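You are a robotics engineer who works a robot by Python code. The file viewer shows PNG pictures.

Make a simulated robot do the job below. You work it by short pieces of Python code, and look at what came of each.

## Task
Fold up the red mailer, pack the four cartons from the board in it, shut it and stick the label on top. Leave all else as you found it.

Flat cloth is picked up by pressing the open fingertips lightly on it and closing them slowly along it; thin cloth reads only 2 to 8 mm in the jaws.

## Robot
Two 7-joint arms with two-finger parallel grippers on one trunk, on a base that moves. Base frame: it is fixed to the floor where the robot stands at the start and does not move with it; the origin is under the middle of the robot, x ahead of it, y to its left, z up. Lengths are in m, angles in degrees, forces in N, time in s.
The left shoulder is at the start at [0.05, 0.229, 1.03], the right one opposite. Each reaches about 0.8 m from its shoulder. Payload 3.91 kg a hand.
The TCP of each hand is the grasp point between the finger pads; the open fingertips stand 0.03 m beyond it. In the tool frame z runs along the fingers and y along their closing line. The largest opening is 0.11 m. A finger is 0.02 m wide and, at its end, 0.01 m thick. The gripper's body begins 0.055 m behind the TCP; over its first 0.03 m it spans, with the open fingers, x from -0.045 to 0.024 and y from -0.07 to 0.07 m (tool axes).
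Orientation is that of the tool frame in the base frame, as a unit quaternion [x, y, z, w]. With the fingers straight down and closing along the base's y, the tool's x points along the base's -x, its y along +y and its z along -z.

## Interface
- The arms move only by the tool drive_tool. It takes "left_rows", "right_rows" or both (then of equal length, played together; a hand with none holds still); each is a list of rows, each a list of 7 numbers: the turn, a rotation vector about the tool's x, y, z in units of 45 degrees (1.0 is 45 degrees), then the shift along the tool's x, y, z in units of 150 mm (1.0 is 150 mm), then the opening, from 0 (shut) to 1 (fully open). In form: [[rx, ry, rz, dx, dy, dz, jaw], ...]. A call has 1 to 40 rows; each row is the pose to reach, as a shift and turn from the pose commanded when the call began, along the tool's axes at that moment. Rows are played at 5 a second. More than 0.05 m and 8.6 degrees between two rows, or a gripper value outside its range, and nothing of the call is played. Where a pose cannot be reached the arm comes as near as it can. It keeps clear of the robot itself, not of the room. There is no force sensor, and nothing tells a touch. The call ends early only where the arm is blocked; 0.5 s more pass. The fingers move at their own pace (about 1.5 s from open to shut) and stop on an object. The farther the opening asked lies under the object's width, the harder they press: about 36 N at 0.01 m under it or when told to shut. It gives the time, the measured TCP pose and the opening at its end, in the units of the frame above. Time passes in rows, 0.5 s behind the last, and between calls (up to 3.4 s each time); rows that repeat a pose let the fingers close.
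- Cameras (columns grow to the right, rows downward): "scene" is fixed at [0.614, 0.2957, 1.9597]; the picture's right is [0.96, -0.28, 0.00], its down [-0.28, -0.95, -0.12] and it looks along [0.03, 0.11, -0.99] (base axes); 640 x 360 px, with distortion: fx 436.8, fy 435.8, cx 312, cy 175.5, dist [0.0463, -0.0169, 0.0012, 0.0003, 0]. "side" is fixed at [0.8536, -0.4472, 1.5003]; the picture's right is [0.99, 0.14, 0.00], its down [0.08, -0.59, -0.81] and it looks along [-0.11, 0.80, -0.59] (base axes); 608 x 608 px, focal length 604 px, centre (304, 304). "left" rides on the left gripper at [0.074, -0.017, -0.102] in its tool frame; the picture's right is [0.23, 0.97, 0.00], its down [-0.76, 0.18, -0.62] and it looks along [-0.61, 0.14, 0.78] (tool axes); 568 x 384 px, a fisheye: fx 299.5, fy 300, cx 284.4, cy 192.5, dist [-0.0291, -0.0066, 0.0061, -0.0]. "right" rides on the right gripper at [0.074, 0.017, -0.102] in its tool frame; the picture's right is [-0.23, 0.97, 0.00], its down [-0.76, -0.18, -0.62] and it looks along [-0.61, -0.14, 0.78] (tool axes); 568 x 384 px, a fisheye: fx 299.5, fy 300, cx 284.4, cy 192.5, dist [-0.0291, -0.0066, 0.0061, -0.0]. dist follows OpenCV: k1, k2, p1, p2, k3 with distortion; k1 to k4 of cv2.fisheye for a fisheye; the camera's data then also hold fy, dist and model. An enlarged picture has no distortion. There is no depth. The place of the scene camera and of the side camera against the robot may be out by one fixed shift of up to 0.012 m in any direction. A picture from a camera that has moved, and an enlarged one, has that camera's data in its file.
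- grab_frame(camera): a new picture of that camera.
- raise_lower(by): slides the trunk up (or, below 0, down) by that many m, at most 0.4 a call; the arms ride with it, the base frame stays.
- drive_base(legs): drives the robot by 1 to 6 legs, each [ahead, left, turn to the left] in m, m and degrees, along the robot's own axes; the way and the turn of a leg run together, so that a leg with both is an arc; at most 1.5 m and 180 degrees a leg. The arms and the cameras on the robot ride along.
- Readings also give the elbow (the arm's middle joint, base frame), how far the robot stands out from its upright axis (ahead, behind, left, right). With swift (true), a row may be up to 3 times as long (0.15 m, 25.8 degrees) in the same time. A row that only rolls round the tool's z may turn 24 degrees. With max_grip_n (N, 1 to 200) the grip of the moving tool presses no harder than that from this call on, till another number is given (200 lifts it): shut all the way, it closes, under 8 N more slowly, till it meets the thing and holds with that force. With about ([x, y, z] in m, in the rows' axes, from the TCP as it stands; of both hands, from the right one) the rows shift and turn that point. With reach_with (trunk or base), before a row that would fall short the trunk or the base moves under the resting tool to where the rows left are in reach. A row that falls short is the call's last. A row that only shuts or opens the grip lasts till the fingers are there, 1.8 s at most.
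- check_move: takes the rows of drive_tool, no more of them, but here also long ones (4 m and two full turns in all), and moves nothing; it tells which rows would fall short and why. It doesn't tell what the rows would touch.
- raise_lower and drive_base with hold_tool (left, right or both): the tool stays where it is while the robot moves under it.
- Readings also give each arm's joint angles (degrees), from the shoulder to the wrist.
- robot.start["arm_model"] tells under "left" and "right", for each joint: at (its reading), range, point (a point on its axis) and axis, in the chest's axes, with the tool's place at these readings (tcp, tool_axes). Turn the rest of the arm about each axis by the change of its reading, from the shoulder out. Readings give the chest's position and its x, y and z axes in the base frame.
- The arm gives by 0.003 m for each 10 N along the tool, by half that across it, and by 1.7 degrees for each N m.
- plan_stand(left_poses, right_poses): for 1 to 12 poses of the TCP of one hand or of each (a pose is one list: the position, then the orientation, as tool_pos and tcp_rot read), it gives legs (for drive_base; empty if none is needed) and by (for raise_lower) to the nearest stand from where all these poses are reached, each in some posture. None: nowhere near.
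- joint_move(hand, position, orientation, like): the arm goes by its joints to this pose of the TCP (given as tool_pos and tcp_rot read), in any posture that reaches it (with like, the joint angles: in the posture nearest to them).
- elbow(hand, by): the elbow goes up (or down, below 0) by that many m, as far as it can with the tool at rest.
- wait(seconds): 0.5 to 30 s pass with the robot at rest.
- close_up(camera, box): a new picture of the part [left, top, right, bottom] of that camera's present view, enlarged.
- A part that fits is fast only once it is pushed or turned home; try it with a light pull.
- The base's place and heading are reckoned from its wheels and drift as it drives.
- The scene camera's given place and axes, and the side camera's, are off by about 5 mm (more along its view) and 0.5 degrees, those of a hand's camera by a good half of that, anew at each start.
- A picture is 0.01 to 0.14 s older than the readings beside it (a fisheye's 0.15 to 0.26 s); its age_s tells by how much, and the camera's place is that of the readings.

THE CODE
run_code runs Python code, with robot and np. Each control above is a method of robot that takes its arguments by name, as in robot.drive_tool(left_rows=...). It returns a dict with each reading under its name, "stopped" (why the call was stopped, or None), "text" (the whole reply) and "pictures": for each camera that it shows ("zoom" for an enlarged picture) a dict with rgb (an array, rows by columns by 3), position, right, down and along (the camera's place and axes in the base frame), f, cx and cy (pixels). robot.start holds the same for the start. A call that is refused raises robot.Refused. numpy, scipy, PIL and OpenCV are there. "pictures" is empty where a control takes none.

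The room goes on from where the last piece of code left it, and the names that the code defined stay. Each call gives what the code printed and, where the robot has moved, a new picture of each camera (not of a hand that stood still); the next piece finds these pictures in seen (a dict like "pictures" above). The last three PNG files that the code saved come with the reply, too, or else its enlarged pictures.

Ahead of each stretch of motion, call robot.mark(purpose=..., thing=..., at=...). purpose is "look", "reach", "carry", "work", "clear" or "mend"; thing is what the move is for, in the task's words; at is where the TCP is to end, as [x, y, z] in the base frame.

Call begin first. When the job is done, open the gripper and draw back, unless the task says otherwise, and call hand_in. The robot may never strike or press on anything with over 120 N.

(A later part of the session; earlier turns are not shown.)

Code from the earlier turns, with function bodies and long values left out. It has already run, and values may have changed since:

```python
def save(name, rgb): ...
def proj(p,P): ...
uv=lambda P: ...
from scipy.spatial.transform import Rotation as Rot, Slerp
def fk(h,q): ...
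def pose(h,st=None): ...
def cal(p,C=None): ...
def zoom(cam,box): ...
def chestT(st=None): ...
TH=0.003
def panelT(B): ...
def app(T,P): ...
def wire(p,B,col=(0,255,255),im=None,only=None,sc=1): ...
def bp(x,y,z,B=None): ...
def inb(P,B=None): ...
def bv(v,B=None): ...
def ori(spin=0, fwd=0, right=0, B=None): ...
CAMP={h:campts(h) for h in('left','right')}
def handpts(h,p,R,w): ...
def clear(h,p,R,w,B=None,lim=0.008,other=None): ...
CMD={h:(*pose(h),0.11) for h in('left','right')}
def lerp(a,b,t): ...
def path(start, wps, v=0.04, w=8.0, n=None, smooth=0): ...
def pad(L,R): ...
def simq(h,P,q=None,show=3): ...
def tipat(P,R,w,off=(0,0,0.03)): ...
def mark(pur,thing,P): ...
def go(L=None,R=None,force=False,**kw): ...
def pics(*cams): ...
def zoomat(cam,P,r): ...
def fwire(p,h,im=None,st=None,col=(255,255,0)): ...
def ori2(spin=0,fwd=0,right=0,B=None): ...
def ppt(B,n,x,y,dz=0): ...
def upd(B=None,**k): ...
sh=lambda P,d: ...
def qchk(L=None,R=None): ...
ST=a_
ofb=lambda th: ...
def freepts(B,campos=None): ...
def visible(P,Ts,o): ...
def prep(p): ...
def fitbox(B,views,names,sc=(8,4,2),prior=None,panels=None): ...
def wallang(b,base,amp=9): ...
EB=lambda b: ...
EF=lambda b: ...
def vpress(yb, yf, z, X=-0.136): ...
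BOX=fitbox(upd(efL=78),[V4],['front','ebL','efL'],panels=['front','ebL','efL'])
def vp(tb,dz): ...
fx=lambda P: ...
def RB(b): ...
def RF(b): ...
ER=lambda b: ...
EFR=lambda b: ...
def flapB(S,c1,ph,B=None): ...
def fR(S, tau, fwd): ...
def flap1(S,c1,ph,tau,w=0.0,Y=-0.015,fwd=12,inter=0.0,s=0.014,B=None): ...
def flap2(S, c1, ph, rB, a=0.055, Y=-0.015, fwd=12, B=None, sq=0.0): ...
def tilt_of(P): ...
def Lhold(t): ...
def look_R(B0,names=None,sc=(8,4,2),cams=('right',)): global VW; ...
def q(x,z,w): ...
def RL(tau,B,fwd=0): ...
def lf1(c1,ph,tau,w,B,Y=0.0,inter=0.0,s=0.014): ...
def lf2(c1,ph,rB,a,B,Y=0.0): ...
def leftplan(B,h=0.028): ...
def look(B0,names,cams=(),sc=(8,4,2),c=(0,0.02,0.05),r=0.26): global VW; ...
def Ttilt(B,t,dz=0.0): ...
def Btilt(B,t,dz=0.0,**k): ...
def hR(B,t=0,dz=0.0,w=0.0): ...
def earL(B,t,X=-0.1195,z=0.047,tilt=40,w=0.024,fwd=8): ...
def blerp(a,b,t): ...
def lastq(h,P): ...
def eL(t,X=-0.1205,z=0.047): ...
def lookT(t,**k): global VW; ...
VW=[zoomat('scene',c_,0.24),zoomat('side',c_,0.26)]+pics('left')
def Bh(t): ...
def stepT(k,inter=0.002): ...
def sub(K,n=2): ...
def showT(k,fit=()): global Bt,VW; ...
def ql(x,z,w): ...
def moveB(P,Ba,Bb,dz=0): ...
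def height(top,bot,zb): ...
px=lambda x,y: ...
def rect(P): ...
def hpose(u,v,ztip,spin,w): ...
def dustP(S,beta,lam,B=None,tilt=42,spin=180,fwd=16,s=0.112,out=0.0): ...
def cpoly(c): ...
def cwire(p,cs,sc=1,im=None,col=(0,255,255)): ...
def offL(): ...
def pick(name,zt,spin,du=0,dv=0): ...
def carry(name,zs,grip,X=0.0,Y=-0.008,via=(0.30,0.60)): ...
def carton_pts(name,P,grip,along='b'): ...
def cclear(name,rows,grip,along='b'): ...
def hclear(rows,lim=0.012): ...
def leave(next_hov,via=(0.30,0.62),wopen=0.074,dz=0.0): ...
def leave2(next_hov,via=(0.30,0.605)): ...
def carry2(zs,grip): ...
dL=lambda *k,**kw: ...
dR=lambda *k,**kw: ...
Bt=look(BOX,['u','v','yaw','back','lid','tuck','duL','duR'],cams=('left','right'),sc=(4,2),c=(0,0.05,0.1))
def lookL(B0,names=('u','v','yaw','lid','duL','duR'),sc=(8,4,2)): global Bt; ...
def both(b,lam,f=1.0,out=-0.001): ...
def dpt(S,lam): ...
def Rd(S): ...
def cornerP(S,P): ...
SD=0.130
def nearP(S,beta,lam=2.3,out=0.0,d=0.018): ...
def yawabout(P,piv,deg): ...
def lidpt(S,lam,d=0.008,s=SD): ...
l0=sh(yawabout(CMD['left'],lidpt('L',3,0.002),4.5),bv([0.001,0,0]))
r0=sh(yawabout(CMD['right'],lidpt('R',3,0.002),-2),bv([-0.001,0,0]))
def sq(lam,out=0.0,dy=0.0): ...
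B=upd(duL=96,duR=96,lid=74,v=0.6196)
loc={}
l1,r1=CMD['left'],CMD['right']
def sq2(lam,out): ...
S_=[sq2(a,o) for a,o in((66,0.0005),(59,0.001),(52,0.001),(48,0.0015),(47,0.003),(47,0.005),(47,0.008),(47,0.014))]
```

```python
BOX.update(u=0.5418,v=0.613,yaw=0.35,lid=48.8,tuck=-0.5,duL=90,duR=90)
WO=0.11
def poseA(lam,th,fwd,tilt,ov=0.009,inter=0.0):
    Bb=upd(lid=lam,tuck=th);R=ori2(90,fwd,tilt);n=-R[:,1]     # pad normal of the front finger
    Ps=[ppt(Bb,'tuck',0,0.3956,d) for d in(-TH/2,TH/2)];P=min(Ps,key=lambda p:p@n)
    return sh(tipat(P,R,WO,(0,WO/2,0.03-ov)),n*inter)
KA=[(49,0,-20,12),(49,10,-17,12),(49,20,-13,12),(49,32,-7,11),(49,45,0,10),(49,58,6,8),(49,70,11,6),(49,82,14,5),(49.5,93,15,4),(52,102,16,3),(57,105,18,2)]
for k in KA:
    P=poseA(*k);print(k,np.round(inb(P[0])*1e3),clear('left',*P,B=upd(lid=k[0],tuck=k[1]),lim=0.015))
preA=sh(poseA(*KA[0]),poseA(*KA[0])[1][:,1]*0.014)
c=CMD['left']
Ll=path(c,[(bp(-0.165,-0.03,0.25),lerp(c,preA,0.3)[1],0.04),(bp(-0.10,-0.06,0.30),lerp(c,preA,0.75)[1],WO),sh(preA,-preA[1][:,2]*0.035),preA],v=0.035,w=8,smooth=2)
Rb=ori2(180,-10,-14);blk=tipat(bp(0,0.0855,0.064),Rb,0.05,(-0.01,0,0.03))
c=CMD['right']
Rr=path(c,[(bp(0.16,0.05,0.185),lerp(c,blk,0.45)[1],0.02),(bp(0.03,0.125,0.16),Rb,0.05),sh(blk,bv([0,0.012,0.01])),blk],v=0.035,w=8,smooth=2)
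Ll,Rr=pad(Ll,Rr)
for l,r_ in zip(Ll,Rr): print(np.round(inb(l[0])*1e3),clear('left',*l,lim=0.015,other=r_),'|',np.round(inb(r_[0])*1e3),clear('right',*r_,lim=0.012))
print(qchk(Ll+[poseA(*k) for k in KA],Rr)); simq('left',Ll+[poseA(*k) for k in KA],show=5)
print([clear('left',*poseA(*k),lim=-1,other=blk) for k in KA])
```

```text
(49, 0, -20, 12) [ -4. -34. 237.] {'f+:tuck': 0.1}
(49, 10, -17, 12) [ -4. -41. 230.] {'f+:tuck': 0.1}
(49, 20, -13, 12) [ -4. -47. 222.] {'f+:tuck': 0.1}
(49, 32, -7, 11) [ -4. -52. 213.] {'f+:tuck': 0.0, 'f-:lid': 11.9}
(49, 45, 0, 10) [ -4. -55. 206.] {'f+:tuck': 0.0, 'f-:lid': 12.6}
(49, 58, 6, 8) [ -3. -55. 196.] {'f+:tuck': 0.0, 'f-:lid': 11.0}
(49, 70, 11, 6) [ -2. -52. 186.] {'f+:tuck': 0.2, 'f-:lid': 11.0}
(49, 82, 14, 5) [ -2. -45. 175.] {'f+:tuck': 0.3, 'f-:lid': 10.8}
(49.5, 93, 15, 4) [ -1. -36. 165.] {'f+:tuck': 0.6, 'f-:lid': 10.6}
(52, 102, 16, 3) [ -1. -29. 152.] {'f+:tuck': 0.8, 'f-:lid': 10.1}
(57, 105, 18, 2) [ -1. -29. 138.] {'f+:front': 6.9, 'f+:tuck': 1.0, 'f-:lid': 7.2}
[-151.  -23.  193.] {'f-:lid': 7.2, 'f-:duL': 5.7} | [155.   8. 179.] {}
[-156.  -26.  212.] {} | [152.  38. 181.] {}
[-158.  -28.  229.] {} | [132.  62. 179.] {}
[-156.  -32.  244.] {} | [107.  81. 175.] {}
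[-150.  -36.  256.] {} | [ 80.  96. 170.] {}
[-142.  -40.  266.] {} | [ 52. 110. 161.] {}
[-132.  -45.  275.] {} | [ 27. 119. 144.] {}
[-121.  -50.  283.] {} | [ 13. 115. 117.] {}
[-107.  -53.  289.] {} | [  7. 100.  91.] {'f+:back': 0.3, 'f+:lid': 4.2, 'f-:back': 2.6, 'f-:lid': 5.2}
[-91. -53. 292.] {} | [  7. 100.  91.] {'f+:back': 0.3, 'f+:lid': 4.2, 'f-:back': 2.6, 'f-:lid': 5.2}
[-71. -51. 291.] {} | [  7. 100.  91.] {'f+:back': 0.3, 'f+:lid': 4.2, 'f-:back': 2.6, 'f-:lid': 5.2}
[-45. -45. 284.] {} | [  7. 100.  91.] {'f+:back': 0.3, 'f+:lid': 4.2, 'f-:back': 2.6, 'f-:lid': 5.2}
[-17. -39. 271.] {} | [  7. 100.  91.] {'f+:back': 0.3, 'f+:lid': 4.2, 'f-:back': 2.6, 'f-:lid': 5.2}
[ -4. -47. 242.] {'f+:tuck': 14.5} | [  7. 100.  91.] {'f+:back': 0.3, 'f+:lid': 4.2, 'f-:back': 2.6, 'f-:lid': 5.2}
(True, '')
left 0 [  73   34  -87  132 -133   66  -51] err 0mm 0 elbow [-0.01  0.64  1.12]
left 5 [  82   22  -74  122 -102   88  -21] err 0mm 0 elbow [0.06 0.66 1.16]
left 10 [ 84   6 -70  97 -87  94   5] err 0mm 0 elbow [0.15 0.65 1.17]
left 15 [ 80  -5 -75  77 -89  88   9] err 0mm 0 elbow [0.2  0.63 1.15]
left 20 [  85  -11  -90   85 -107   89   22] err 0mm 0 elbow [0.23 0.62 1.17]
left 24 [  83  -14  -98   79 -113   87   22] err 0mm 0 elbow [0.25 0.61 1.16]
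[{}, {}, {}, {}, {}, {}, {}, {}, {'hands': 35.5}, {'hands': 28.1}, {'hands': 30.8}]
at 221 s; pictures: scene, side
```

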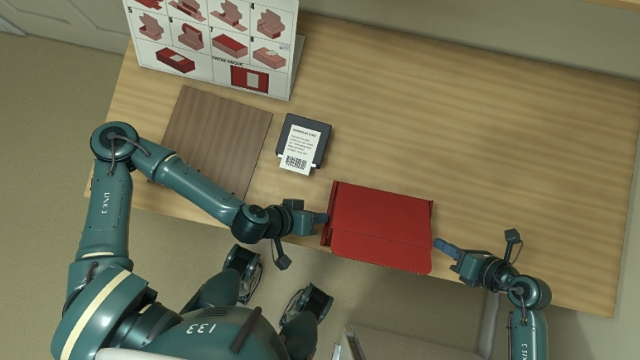

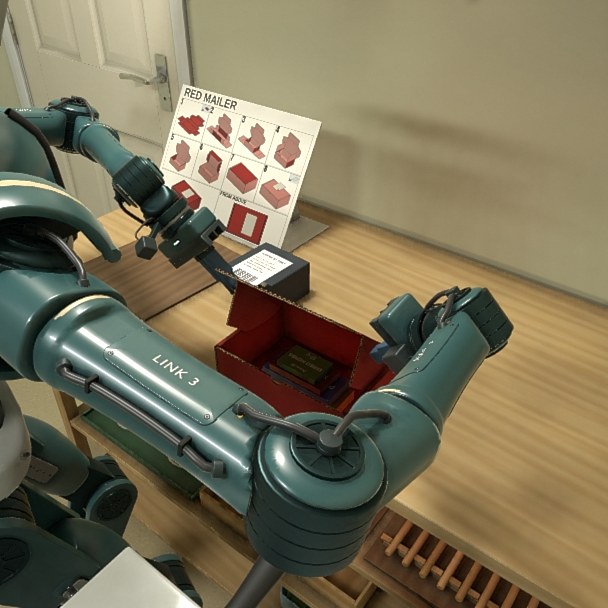

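```python
c=CMD['left']
Ll=path(c,[(bp(-0.185,-0.03,0.245),lerp(c,preA,0.25)[1],0.015),(bp(-0.11,-0.06,0.305),lerp(c,preA,0.75)[1],WO),sh(preA,-preA[1][:,2]*0.035+bv([0,-0.004,0])),preA],v=0.035,w=8,smooth=2)
Rb=ori(180,-10,-14);blk=tipat(bp(0,0.0865,0.064),Rb,0.05,(-0.01,0,0.03))
c=CMD['right']
Rr=path(c,[(bp(0.16,0.05,0.185),lerp(c,blk,0.45)[1],0.02),(bp(0.03,0.125,0.16),Rb,0.05),sh(blk,bv([0,0.012,0.004]))],v=0.028,w=8,smooth=2)+[sh(blk,bv([0,0.005,0])),blk]
Ll,Rr=pad(Ll,Rr)
print([(i,clear('left',*l,lim=0.012,other=r_),clear('right',*r_,lim=0.008)) for i,(l,r_) in enumerate(zip(Ll,Rr)) if clear('left',*l,lim=0.012,other=r_) or clear('right',*r_,lim=0.008)][:4])
assert all(not clear('left',*l,lim=0.008) for l in Ll)
mark('reach','front flap of the lid',Ll[-1]); go(L=Ll,R=Rr)
lookL(upd(),names=('u','v','yaw','lid','tuck'),sc=(6,3,2))
```

```text
[(10, {}, {'f+:back': 7.7, 'f-:back': 7.5}), (11, {}, {'f+:back': 2.7, 'f+:lid': 6.4, 'f-:back': 2.5, 'f-:lid': 4.8}), (12, {}, {'f+:back': 2.7, 'f+:lid': 6.4, 'f-:back': 2.5, 'f-:lid': 4.8}), (13, {}, {'f+:back': 2.7, 'f+:lid': 6.4, 'f-:back': 2.5, 'f-:lid': 4.8})]
left joints allow a turn about the tool's z of: [180.0, -160.0]
right joints allow a turn about the tool's z of: [150.0, -190.0]
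left box [ -4.8 -46.3 241.6] off [-0.4  0.4 -0.4] 0.2deg w 0.1092 elbow [0.205 0.631 1.155] [80.7, -5.0, -75.2, 75.8, -84.5, 88.5, 8.7]
right box [  7.1 101.7  89.7] off [ 0.3  0.1 -1.3] 0.3deg w 0.0494 elbow [0.691 0.471 1.128] [75.5, 23.2, -88.7, 62.5, -83.4, 84.2, 20.2]
t 223.9 chest [0.3629, 0.0792, 1.1984] stopped None
{'u': 0.5441, 'v': 0.6127, 'yaw': -1.1, 'lid': 49.1, 'tuck': -3.7} 310 med 2.25
at 224 s; pictures: scene, right, left, side, a.png, b.png, c.png
```

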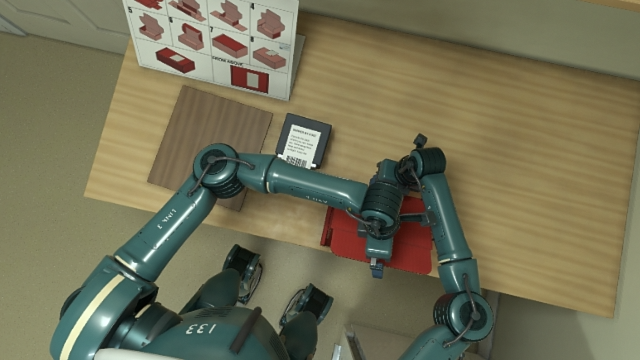

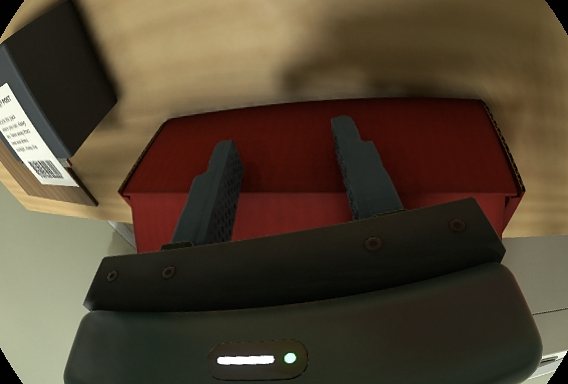

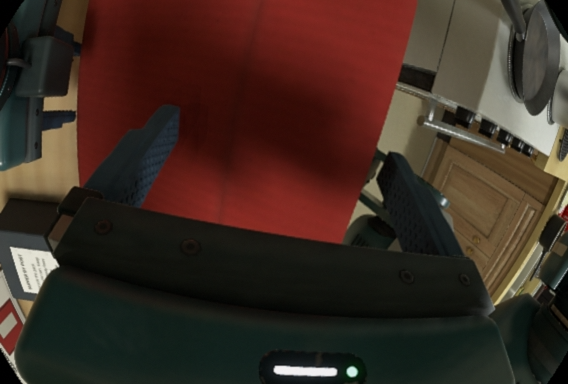

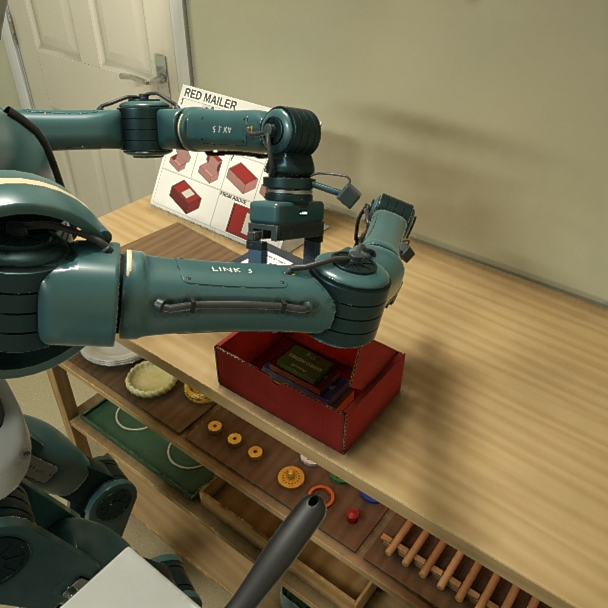

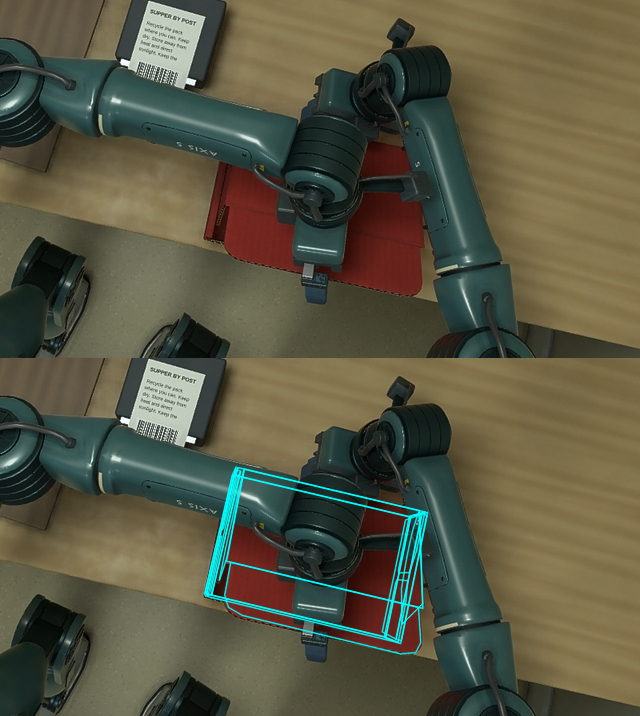

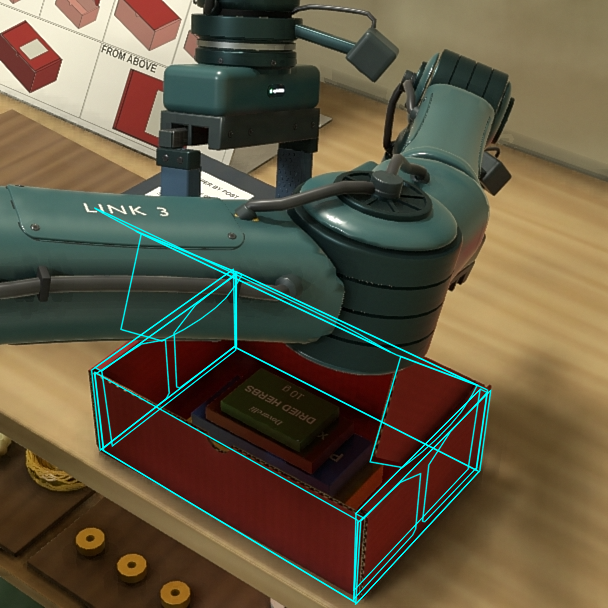

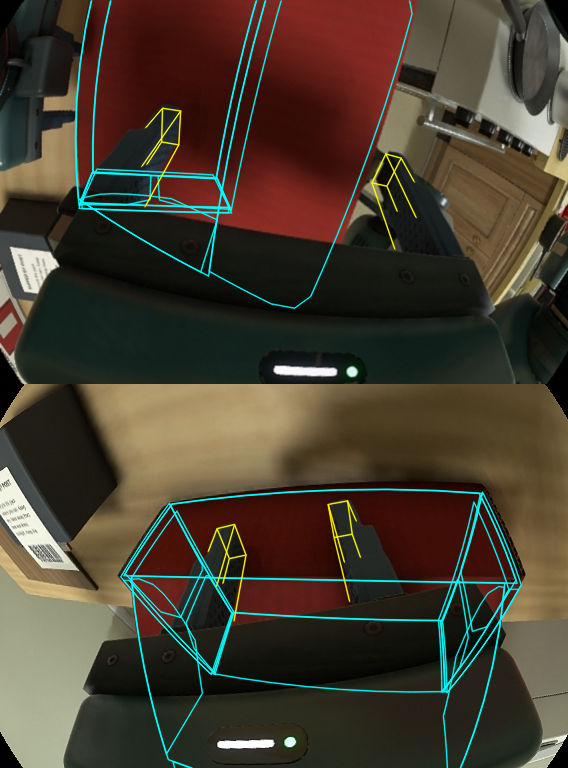

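```python
def links(h):
    q_=np.array(ST[h+'_joint angles'],float);pp,RR,P,Ax=fk(h,q_);return app(chestT(),P)
J=links('right');print(np.round([uv(j) for j in J],3))
def segd(P,a,b):
    t=np.clip((P-a)@(b-a)/((b-a)@(b-a)),0,1);return np.linalg.norm(P-(a+t[:,None]*(b-a)),axis=1).min()
print(CAMP['left'].min(0),CAMP['left'].max(0))
def poseA(lam,th,fwd,tilt,ov=0.009,inter=0.0,X=-0.02):
    Bb=upd(lid=lam,tuck=th);R=ori2(90,fwd,tilt);n=-R[:,1]
    Ps=[ppt(Bb,'tuck',X,0.3956,d) for d in(-TH/2,TH/2)];P=min(Ps,key=lambda p:p@n)
    return sh(tipat(P,R,WO,(0,WO/2,0.03-ov)),n*inter)
print('now',round(segd(handpts('left',*CMD['left'])['cam'],J[3],J[5])*1e3))
KA=[(49,0,-20,12),(49,10,-17,12),(49,20,-13,12),(49,32,-7,12),(49,45,0,12),(49,58,6,12),(49,70,11,11),(49,82,14,10),(49.5,93,15,8),(52,102,16,6),(57,105,18,4)]
print([round(segd(handpts('left',*poseA(*k))['cam'],J[3],J[5])*1e3) for k in KA])
lp,=pics('left'); save('c.png',fwire(lp,'left',wire(lp,BOX,only=['lid','tuck'])))
zs=zoomat('scene',bp(0.04,0,0.25),0.1); save('a.png',zs['rgb'])
```

```text
[[0.454 0.244 1.198]
 [0.516 0.226 1.198]
 [0.574 0.296 1.177]
 [0.694 0.47  1.126]
 [0.674 0.564 1.105]
 [0.593 0.747 1.07 ]
 [0.58  0.738 1.017]]
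[ 0.035  -0.0384 -0.145 ] [ 0.1071  0.0002 -0.0926]
now 53
[62, 62, 63, 64, 67, 67, 62, 57, 48, 44, 50]
at 224 s; pictures: c.png, a.png
```

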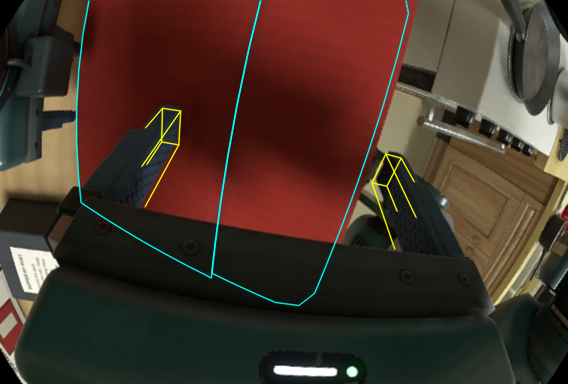

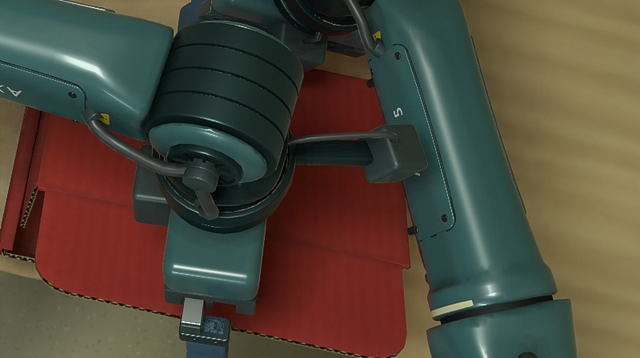

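```python
zl=zoom('left',[300,20,460,260]); save('c.png',wire(zl,BOX,only=['lid','tuck'])); save('a.png',wire(zs,BOX,only=['lid','tuck','front','outL'],sc=2))
B3=fitbox(BOX,[zs,zl,lp],['v','lid'],sc=(4,2),panels=['tuck','lid'])
print(np.round(inb(ppt(B3,'tuck',-0.028,0.3956))*1e3,1),np.round(inb(ppt(BOX,'tuck',-0.028,0.3956))*1e3,1))
```

```text
{'v': 0.6089, 'lid': 47.2} 65 med 1.0
[-28.  -90.  243.7] [-28.  -90.3 238.9]
at 224 s; pictures: c.png, a.png
```

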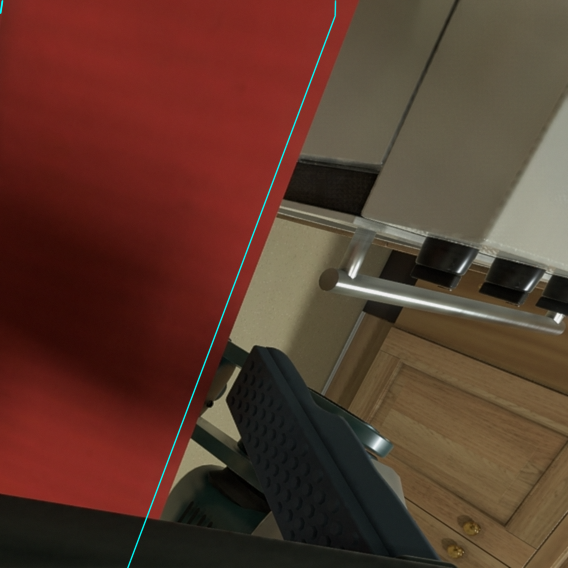

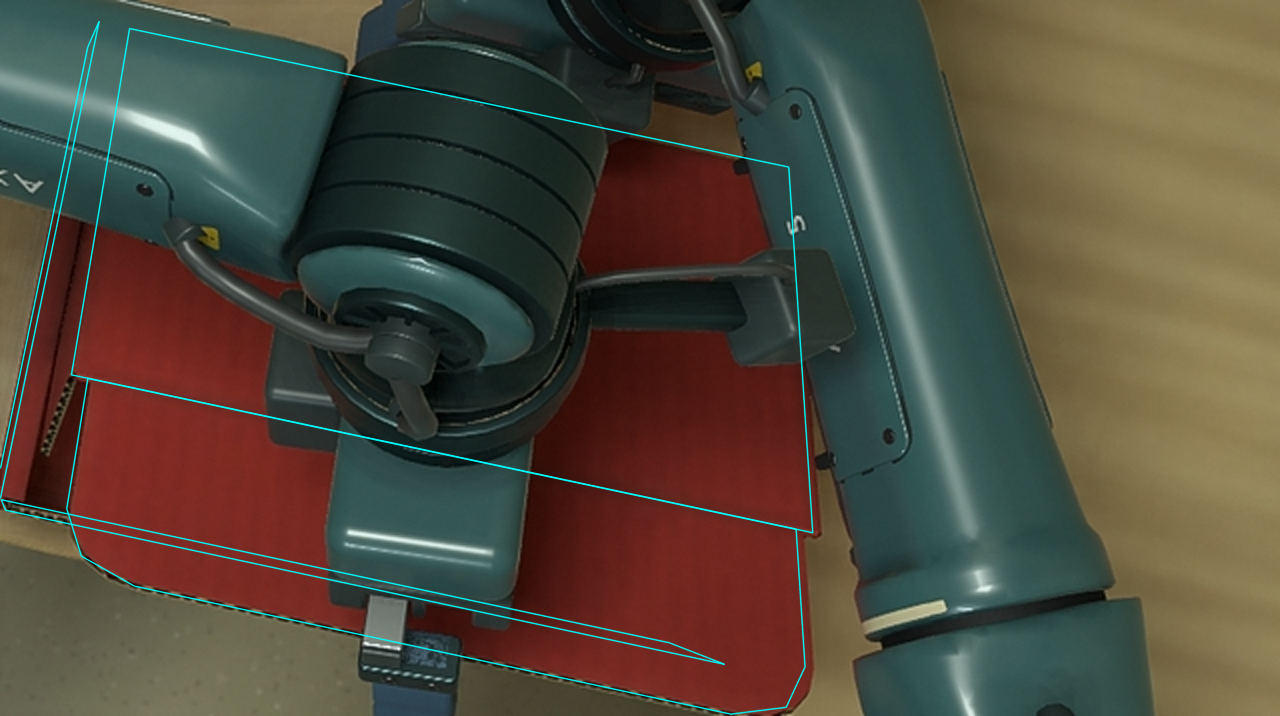

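```python
XP=-0.028
KA=[(49,0,-20,12),(49,6,-18.5,12),(49,13,-16,12),(49,22,-12,12),(49,33,-6.5,12),(49,45,0,12),(49,58,6,12),(49,70,11,12),(49,82,14,12),(49.5,93,15,11),(52,102,16,10),(57,105,18,9)]
pA=lambda k,**kw:poseA(*k,**{'X':XP,'ov':0.010,'inter':0.001,**kw})
rows=[pA(KA[0],inter=-0.008,X=-0.022),pA(KA[0],inter=-0.002),pA((49,1.5,-20,12),inter=0.0005)]+[pA(k) for k in KA[1:6]]
mark('work','front flap of the lid',rows[-1]); go(L=rows)
def lookA(lam,th,names=('lid','tuck')):
    global Bt,VW
    VW=[zoomat('scene',bp(0,-0.02,0.15),0.16),zoomat('side',bp(0,0,0.1),0.18)]+pics('left','right')
    Bt=upd(lid=lam,tuck=th)
    if names: Bt=fitbox(Bt,VW[:3],list(names),sc=(6,3,2),panels=['tuck','lid','duL','duR'])
    on=['lid','tuck','duL','duR','front']
    save('a.png',np.vstack([VW[0]['rgb'],wire(VW[0],Bt,only=on)])); save('b.png',wire(VW[1],Bt,only=on)); save('c.png',fwire(VW[2],'left',wire(VW[2],Bt,only=on)))
lookA(49,45)
```

```text
left joints allow a turn about the tool's z of: [190.0, -160.0]
left box [-32.7 -53.1 204.6] off [-0.6  1.  -0.7] 0.2deg w 0.1092 elbow [0.18  0.641 1.164] [82.7, -0.4, -84.5, 94.1, -101.0, 84.5, 20.3]
right box [  7.4 101.7  89.6] off [ 0.7  0.1 -1.4] 0.2deg w 0.0494 elbow [0.691 0.471 1.128] [75.5, 23.3, -88.7, 62.6, -83.4, 84.2, 20.2]
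t 226.0 chest [0.3629, 0.0793, 1.1984] stopped None
{'lid': 55.3, 'tuck': 13.7} 77 med 6.24
at 226 s; pictures: scene, left, side, a.png, b.png, c.png
```

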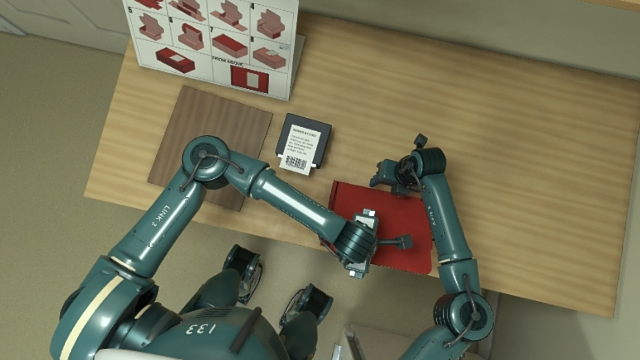

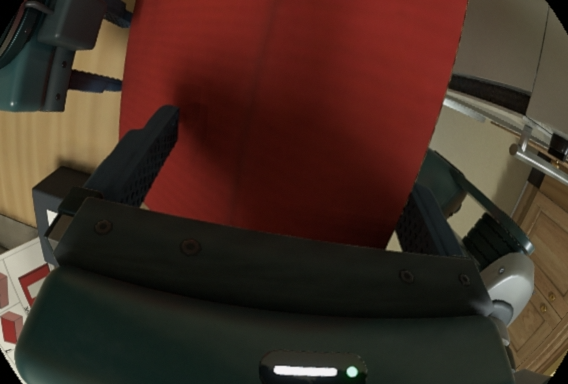

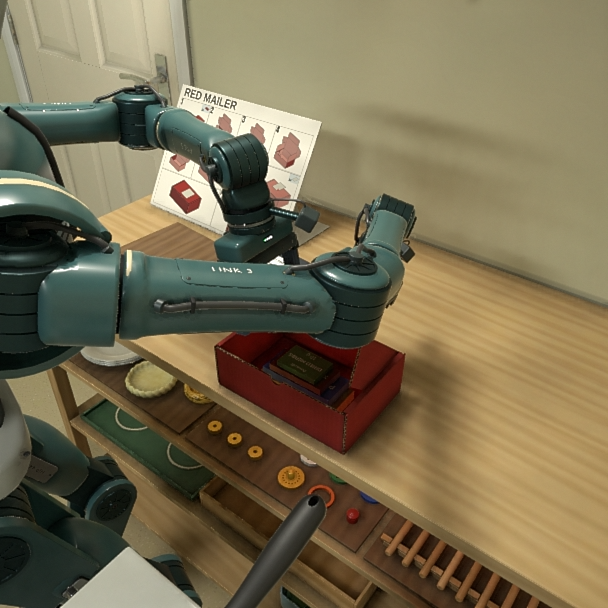

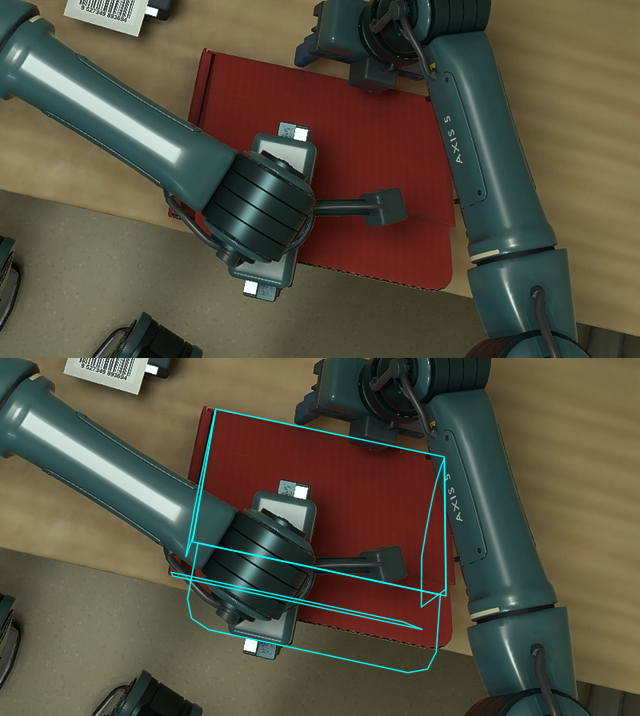

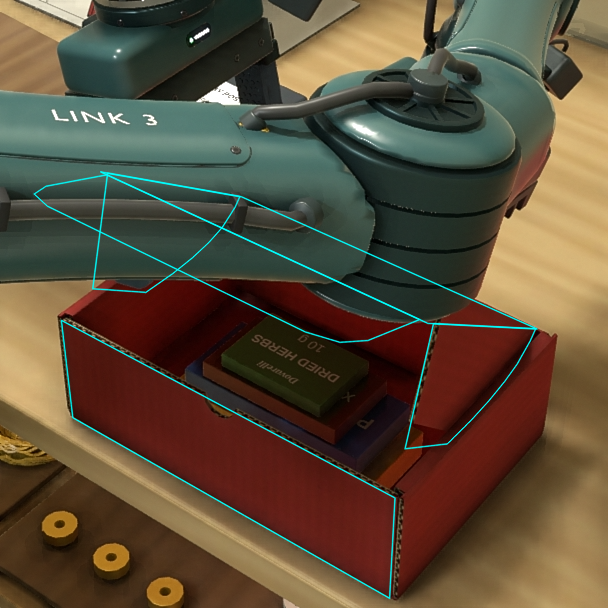

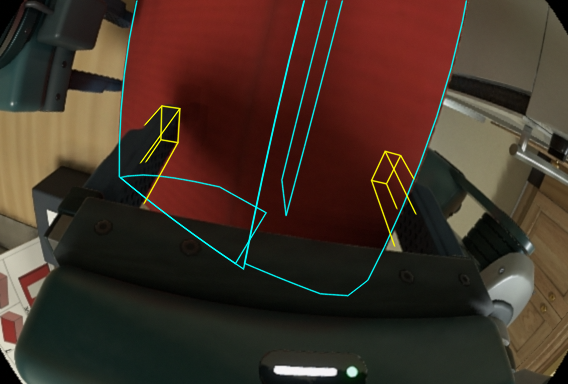

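```python
zl=zoom('left',[300,20,500,280]); zr=zoom('right',[180,80,400,240])
Bt=fitbox(upd(lid=48.5,tuck=1),VW[:3]+[zl],['v','lid','tuck'],sc=(4,2))
on=['lid','tuck','duL','duR','front','outL','outR','back']
save('a.png',np.vstack([wire(VW[0],BOX,only=on),wire(VW[0],Bt,only=on)])); save('b.png',np.hstack([wire(VW[1],BOX,only=on),wire(VW[1],Bt,only=on)])); save('c.png',np.hstack([fwire(zl,'left',wire(zl,Bt,only=on)),np.clip(zr['rgb']*1.7,0,255)[:zl['rgb'].shape[0]] if zr['rgb'].shape[0]>=zl['rgb'].shape[0] else np.pad(np.clip(zr['rgb']*1.7,0,255),((0,zl['rgb'].shape[0]-zr['rgb'].shape[0]),(0,0),(0,0)))]))
p,R=pose('left');print('tip in tool',np.round(R.T@(ppt(Bt,'tuck',XP,0.3956)-p)*1e3,1))
```

```text
{'v': 0.6145, 'lid': 48.3, 'tuck': 3.9} 255 med 1.71
tip in tool [ 11.2  38.1 -29.7]
at 226 s; pictures: a.png, b.png, c.png
```

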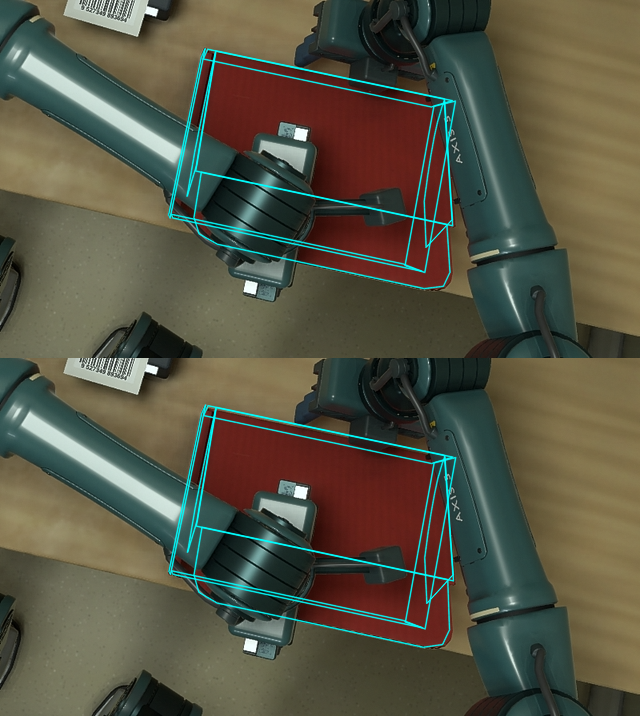

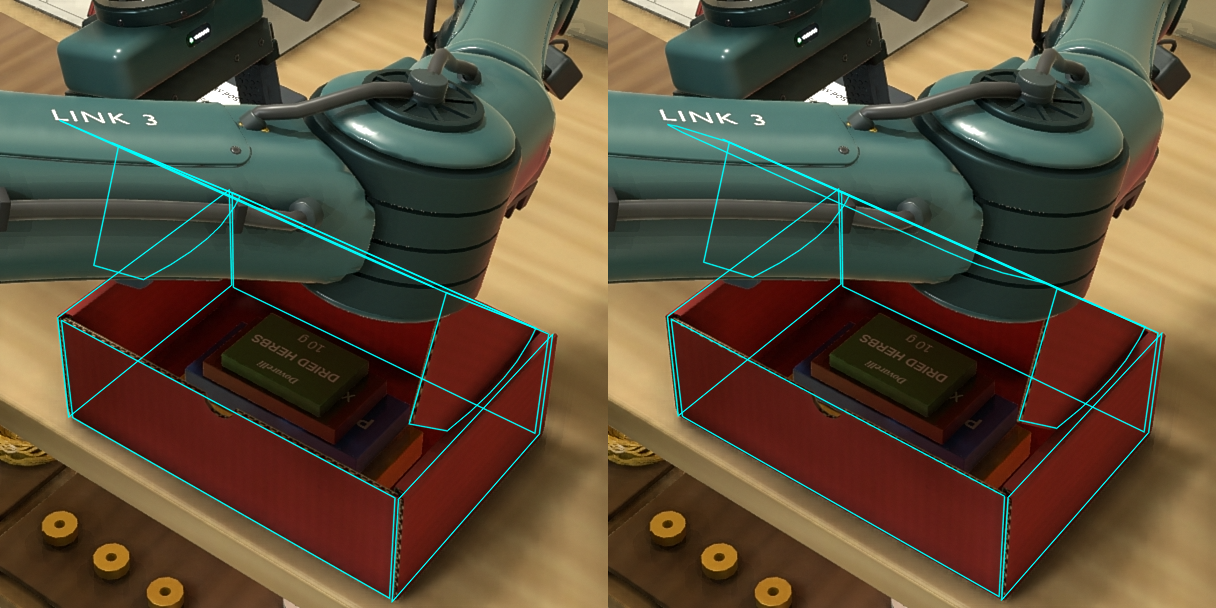

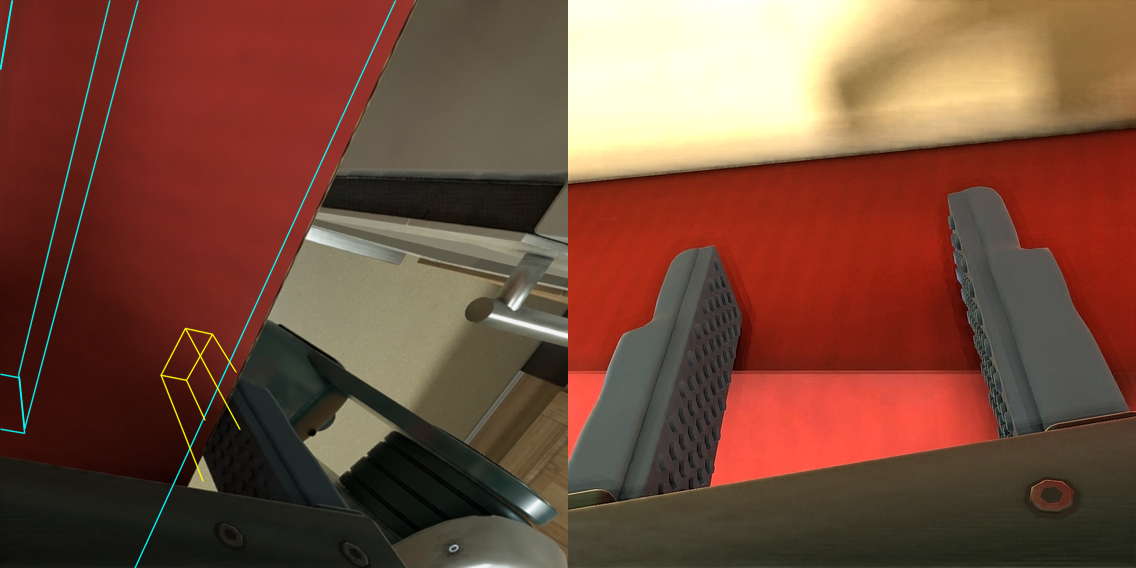

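```python
BOX.update(v=0.6145,lid=48.4,tuck=3)
def chord(lam,th):
    Bb=upd(lid=lam,tuck=th);d=ppt(Bb,'lid',XP,0.1623)-ppt(Bb,'tuck',XP,0.3956);d/=np.linalg.norm(d);return d,np.degrees(np.arcsin(-d[2]))
def pB(lam,th,gam,tilt=12,rad=0.0035,ov=0.010):
    d,el=chord(lam,th);return sh(poseA(lam,th,gam-el,tilt,ov=ov,X=XP),d*rad)
KB=[(48.4,3,17),(47,12,18),(46,21,19.5),(45,30,21),(44.5,42,24),(44.5,55,27),(44.5,68,28.5),(45,80,29),(47,91,29),(51,100,28),(56,104,27)]
for k in KB:
    P=pB(*k,rad=0);print(k,'fwd %.0f'%(k[2]-chord(*k[:2])[1]),np.round(inb(P[0])*1e3),clear('left',*P,B=upd(lid=k[0],tuck=k[1]),lim=0.015,other=CMD['right']),round(segd(handpts('left',*P)['cam'],J[3],J[5])*1e3))
c=CMD['left'];p0=pB(*KB[0],rad=-0.006)
rows=path(c,[sh(c,bv([0,0.004,0.025])),p0],v=0.015,w=6,smooth=1)
print([clear('left',*r_,lim=0.012) for r_ in rows])
```

```text
(48.4, 3, 17) fwd -24 [-32. -35. 231.] {'f+:tuck': 0.1, 'hands': 38.6} 60
(47, 12, 18) fwd -22 [-32. -38. 228.] {'f+:tuck': 0.1, 'f-:lid': 11.5} 61
(46, 21, 19.5) fwd -19 [-32. -40. 224.] {'f+:tuck': 0.1, 'f-:lid': 8.3} 63
(45, 30, 21) fwd -15 [-32. -42. 219.] {'f+:tuck': 0.0, 'f-:lid': 5.6} 64
(44.5, 42, 24) fwd -9 [-32. -44. 215.] {'f+:tuck': 0.0, 'f-:lid': 6.8} 68
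(44.5, 55, 27) fwd -3 [-32. -45. 205.] {'f+:tuck': 0.1, 'f-:lid': 6.2} 69
(44.5, 68, 28.5) fwd 2 [-32. -43. 193.] {'f+:tuck': 0.1, 'f-:lid': 5.1} 67
(45, 80, 29) fwd 6 [-32. -38. 181.] {'f+:tuck': 0.1, 'f-:lid': 5.1} 63
(47, 91, 29) fwd 10 [-32. -33. 168.] {'f+:tuck': 0.2, 'f-:lid': 6.6} 62
(51, 100, 28) fwd 15 [-32. -30. 154.] {'f+:tuck': 0.2, 'f-:lid': 7.9} 63
(56, 104, 27) fwd 19 [-32. -30. 141.] {'f+:front': 7.6, 'f+:tuck': 0.2, 'f-:lid': 8.2, 'body:lid': 11.8, 'body:tuck': 11.9} 70
[{}, {}, {'f+:tuck': 9.2}, {'f+:tuck': 7.4}, {'f+:tuck': 6.2}, {'f+:tuck': 5.8}]
at 226 s; pictures: none, as the robot has not moved
```

```python
KB=[(l,t,g+1.5) for l,t,g in KB]
p0=pB(*KB[0],rad=-0.006)
rows=path(c,[sh(c,bv([0,0.004,0.025])),p0],v=0.018,w=6.5,smooth=1)+[pB(*KB[0],rad=0.0),pB(*KB[0],rad=0.0035),pB(*KB[1],rad=0.004),pB(*KB[2],rad=0.0035),pB(*KB[3],rad=0.003)]
mark('mend','front flap of the lid',rows[-1]); go(L=rows)
lookA(45,31)
```

```text
left joints allow a turn about the tool's z of: [180.0, -160.0]
left box [-32.1 -43.7 223.6] off [ 0.1 -4.2  4.4] 1.2deg w 0.11 elbow [0.173 0.645 1.15 ] [79.9, 0.9, -78.1, 85.5, -88.5, 85.9, 10.8]
right box [  5.8 101.5  90.5] off [-0.9  1.4 -0.5] 0.5deg w 0.0494 elbow [0.696 0.47  1.13 ] [75.6, 23.3, -88.6, 62.6, -83.4, 84.0, 20.3]
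t 228.3 chest [0.3632, 0.0787, 1.1991] stopped None
{'lid': 52.0, 'tuck': 2.1} 81 med 1.09
at 228 s; pictures: scene, left, side, a.png, b.png, c.png
```

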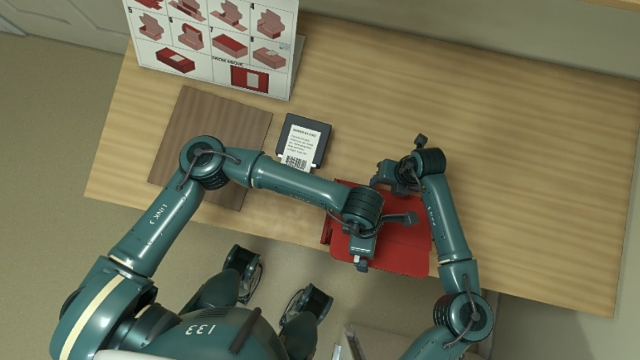

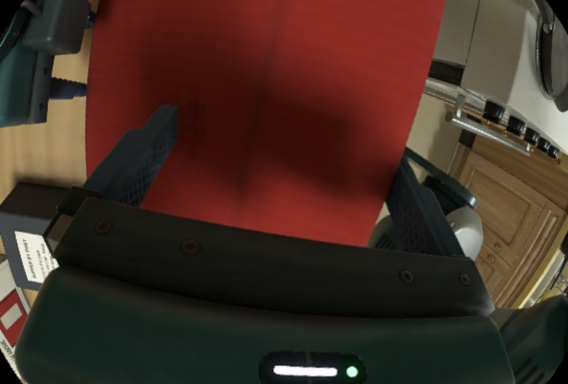

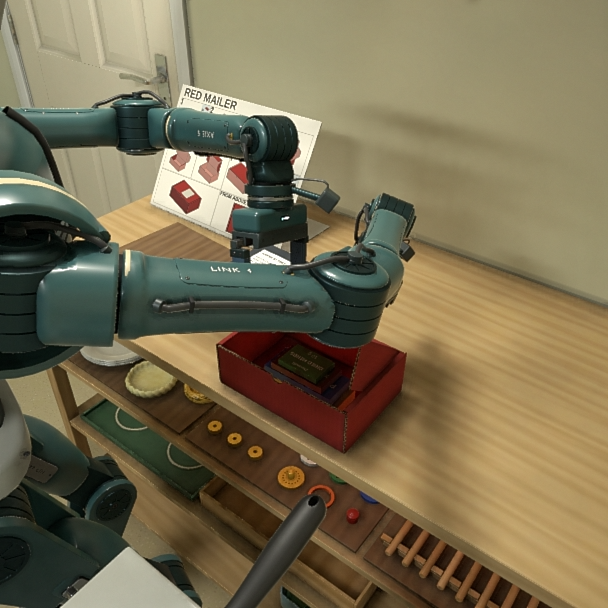

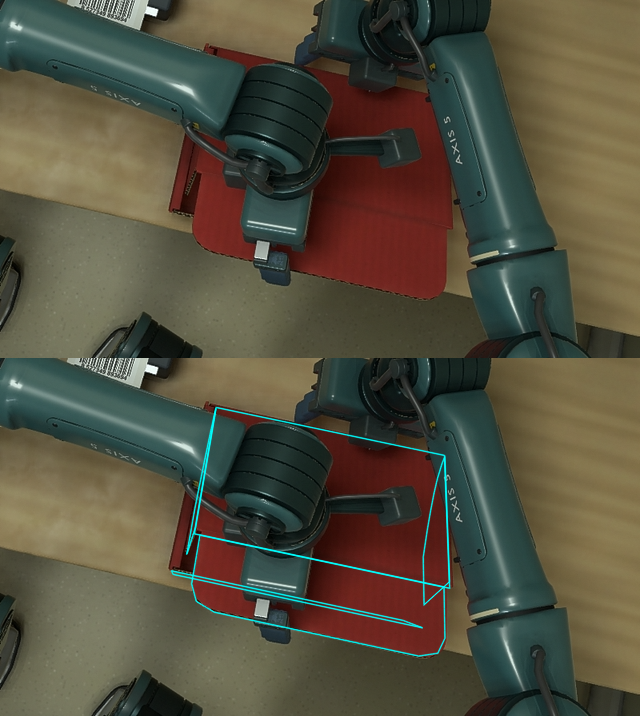

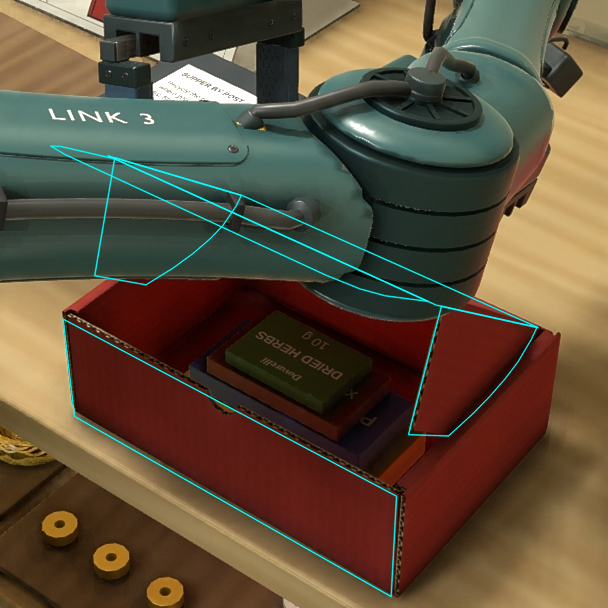

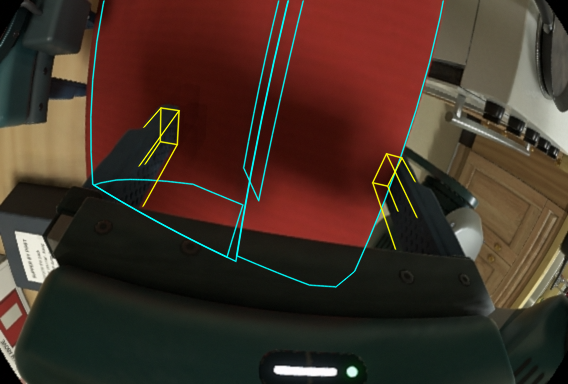

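```python
z1=zoomat('scene',bp(0.09,-0.05,0.2),0.06); z2=zoomat('scene',bp(-0.1,-0.04,0.17),0.07); z3=zoomat('side',bp(0.08,-0.02,0.1),0.11)
B4=fitbox(upd(lid=52,tuck=2,v=0.617),[VW[0],VW[1],z3,z2],['u','v','yaw','lid'],sc=(4,2),panels=['front','base','outR','outL','duR','back','spL','spR'])
for t0 in(-6,6):
    B5=fitbox(upd(B4,tuck=t0),[z1,z2,VW[2]],['tuck'],sc=(4,2),panels=['tuck'])
on=['lid','tuck','duL','duR','front','outR']
save('a.png',np.vstack([np.hstack([z1['rgb'],z2['rgb']]),np.hstack([wire(z1,B5,only=on),wire(z2,B5,only=on)])])); save('b.png',wire(z3,B5,only=on))
def col(p,B,n,x,y):
    u=proj(cal(p),ppt(B,n,x,y)[None])[0].round().astype(int);return p['rgb'][u[1]-4:u[1]+5,u[0]-4:u[0]+5,0].mean().round(1)
print('before',[(col(zs,upd(lid=48.8,tuck=0,v=0.613),'lid',x,0.308),col(zs,upd(lid=48.8,tuck=0,v=0.613),'tuck',x,0.336)) for x in(0.06,0.09)])
print('now',[(col(z1,B5,'lid',x,0.308),col(z1,B5,'tuck',x,0.336)) for x in(0.06,0.09)])
```

```text
{'u': 0.5427, 'v': 0.6181, 'yaw': -0.1, 'lid': 51.5} 183 med 0.89
{'tuck': 9.1} 58 med 5.15
{'tuck': 9.1} 58 med 5.15
before [(np.float64(90.8), np.float64(104.7)), (np.float64(109.6), np.float64(115.5))]
now [(np.float64(106.3), np.float64(115.0)), (np.float64(104.7), np.float64(113.9))]
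at 228 s; pictures: a.png, b.png
```

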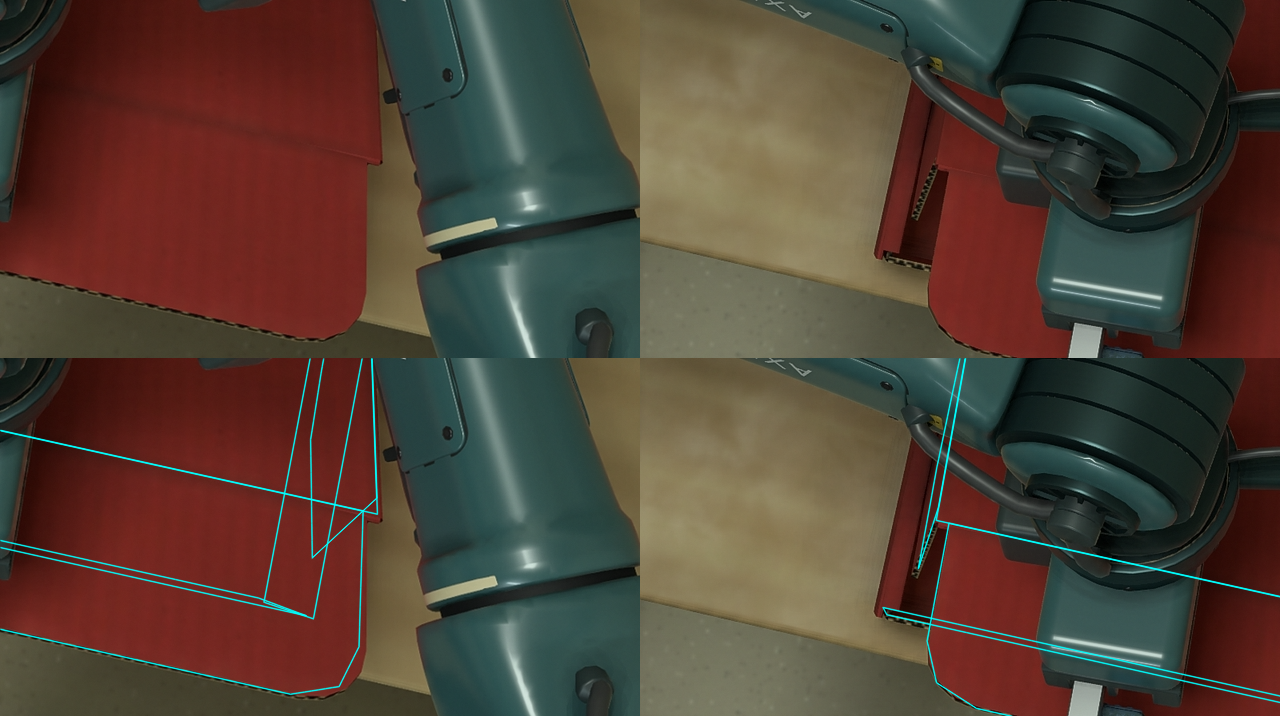

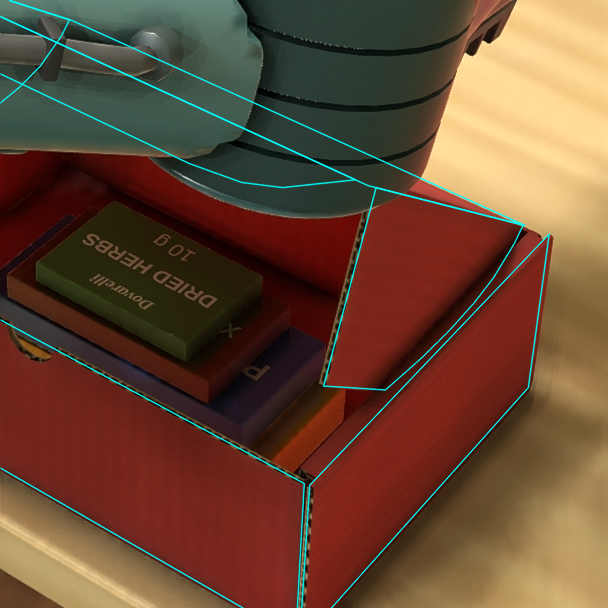

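```python
r0_=CMD['right'];Rr=[sh(r0_,bv([0,-0.002,0])),sh(r0_,bv([0,-0.004,0])),sh(r0_,bv([0,-0.0045,0]))]
Ll=[pB(45,33,23.5,rad=0.002),pB(45,37,24.5,rad=0.001),pB(45,40,25.5,rad=0.0005)]
mark('work','front flap of the lid',Ll[-1]); go(L=Ll,R=Rr)
lookA(45,40)
```

```text
left joints allow a turn about the tool's z of: [180.0, -170.0]
right joints allow a turn about the tool's z of: [150.0, -190.0]
left box [-32.3 -47.7 219.5] off [-0.2 -3.4  2.5] 1.5deg w 0.11 elbow [0.179 0.644 1.157] [81.5, 0.6, -80.2, 88.9, -92.5, 85.3, 14.0]
right box [ 6.3 99.9 92.9] off [-0.4  4.3  1.9] 1.2deg w 0.0494 elbow [0.699 0.468 1.127] [75.6, 24.1, -88.5, 64.3, -83.8, 83.2, 21.2]
t 229.3 chest [0.3636, 0.0792, 1.199] stopped None
{'lid': 52.8, 'tuck': 4.0} 79 med 1.18
at 229 s; pictures: scene, left, side, a.png, b.png, c.png
```

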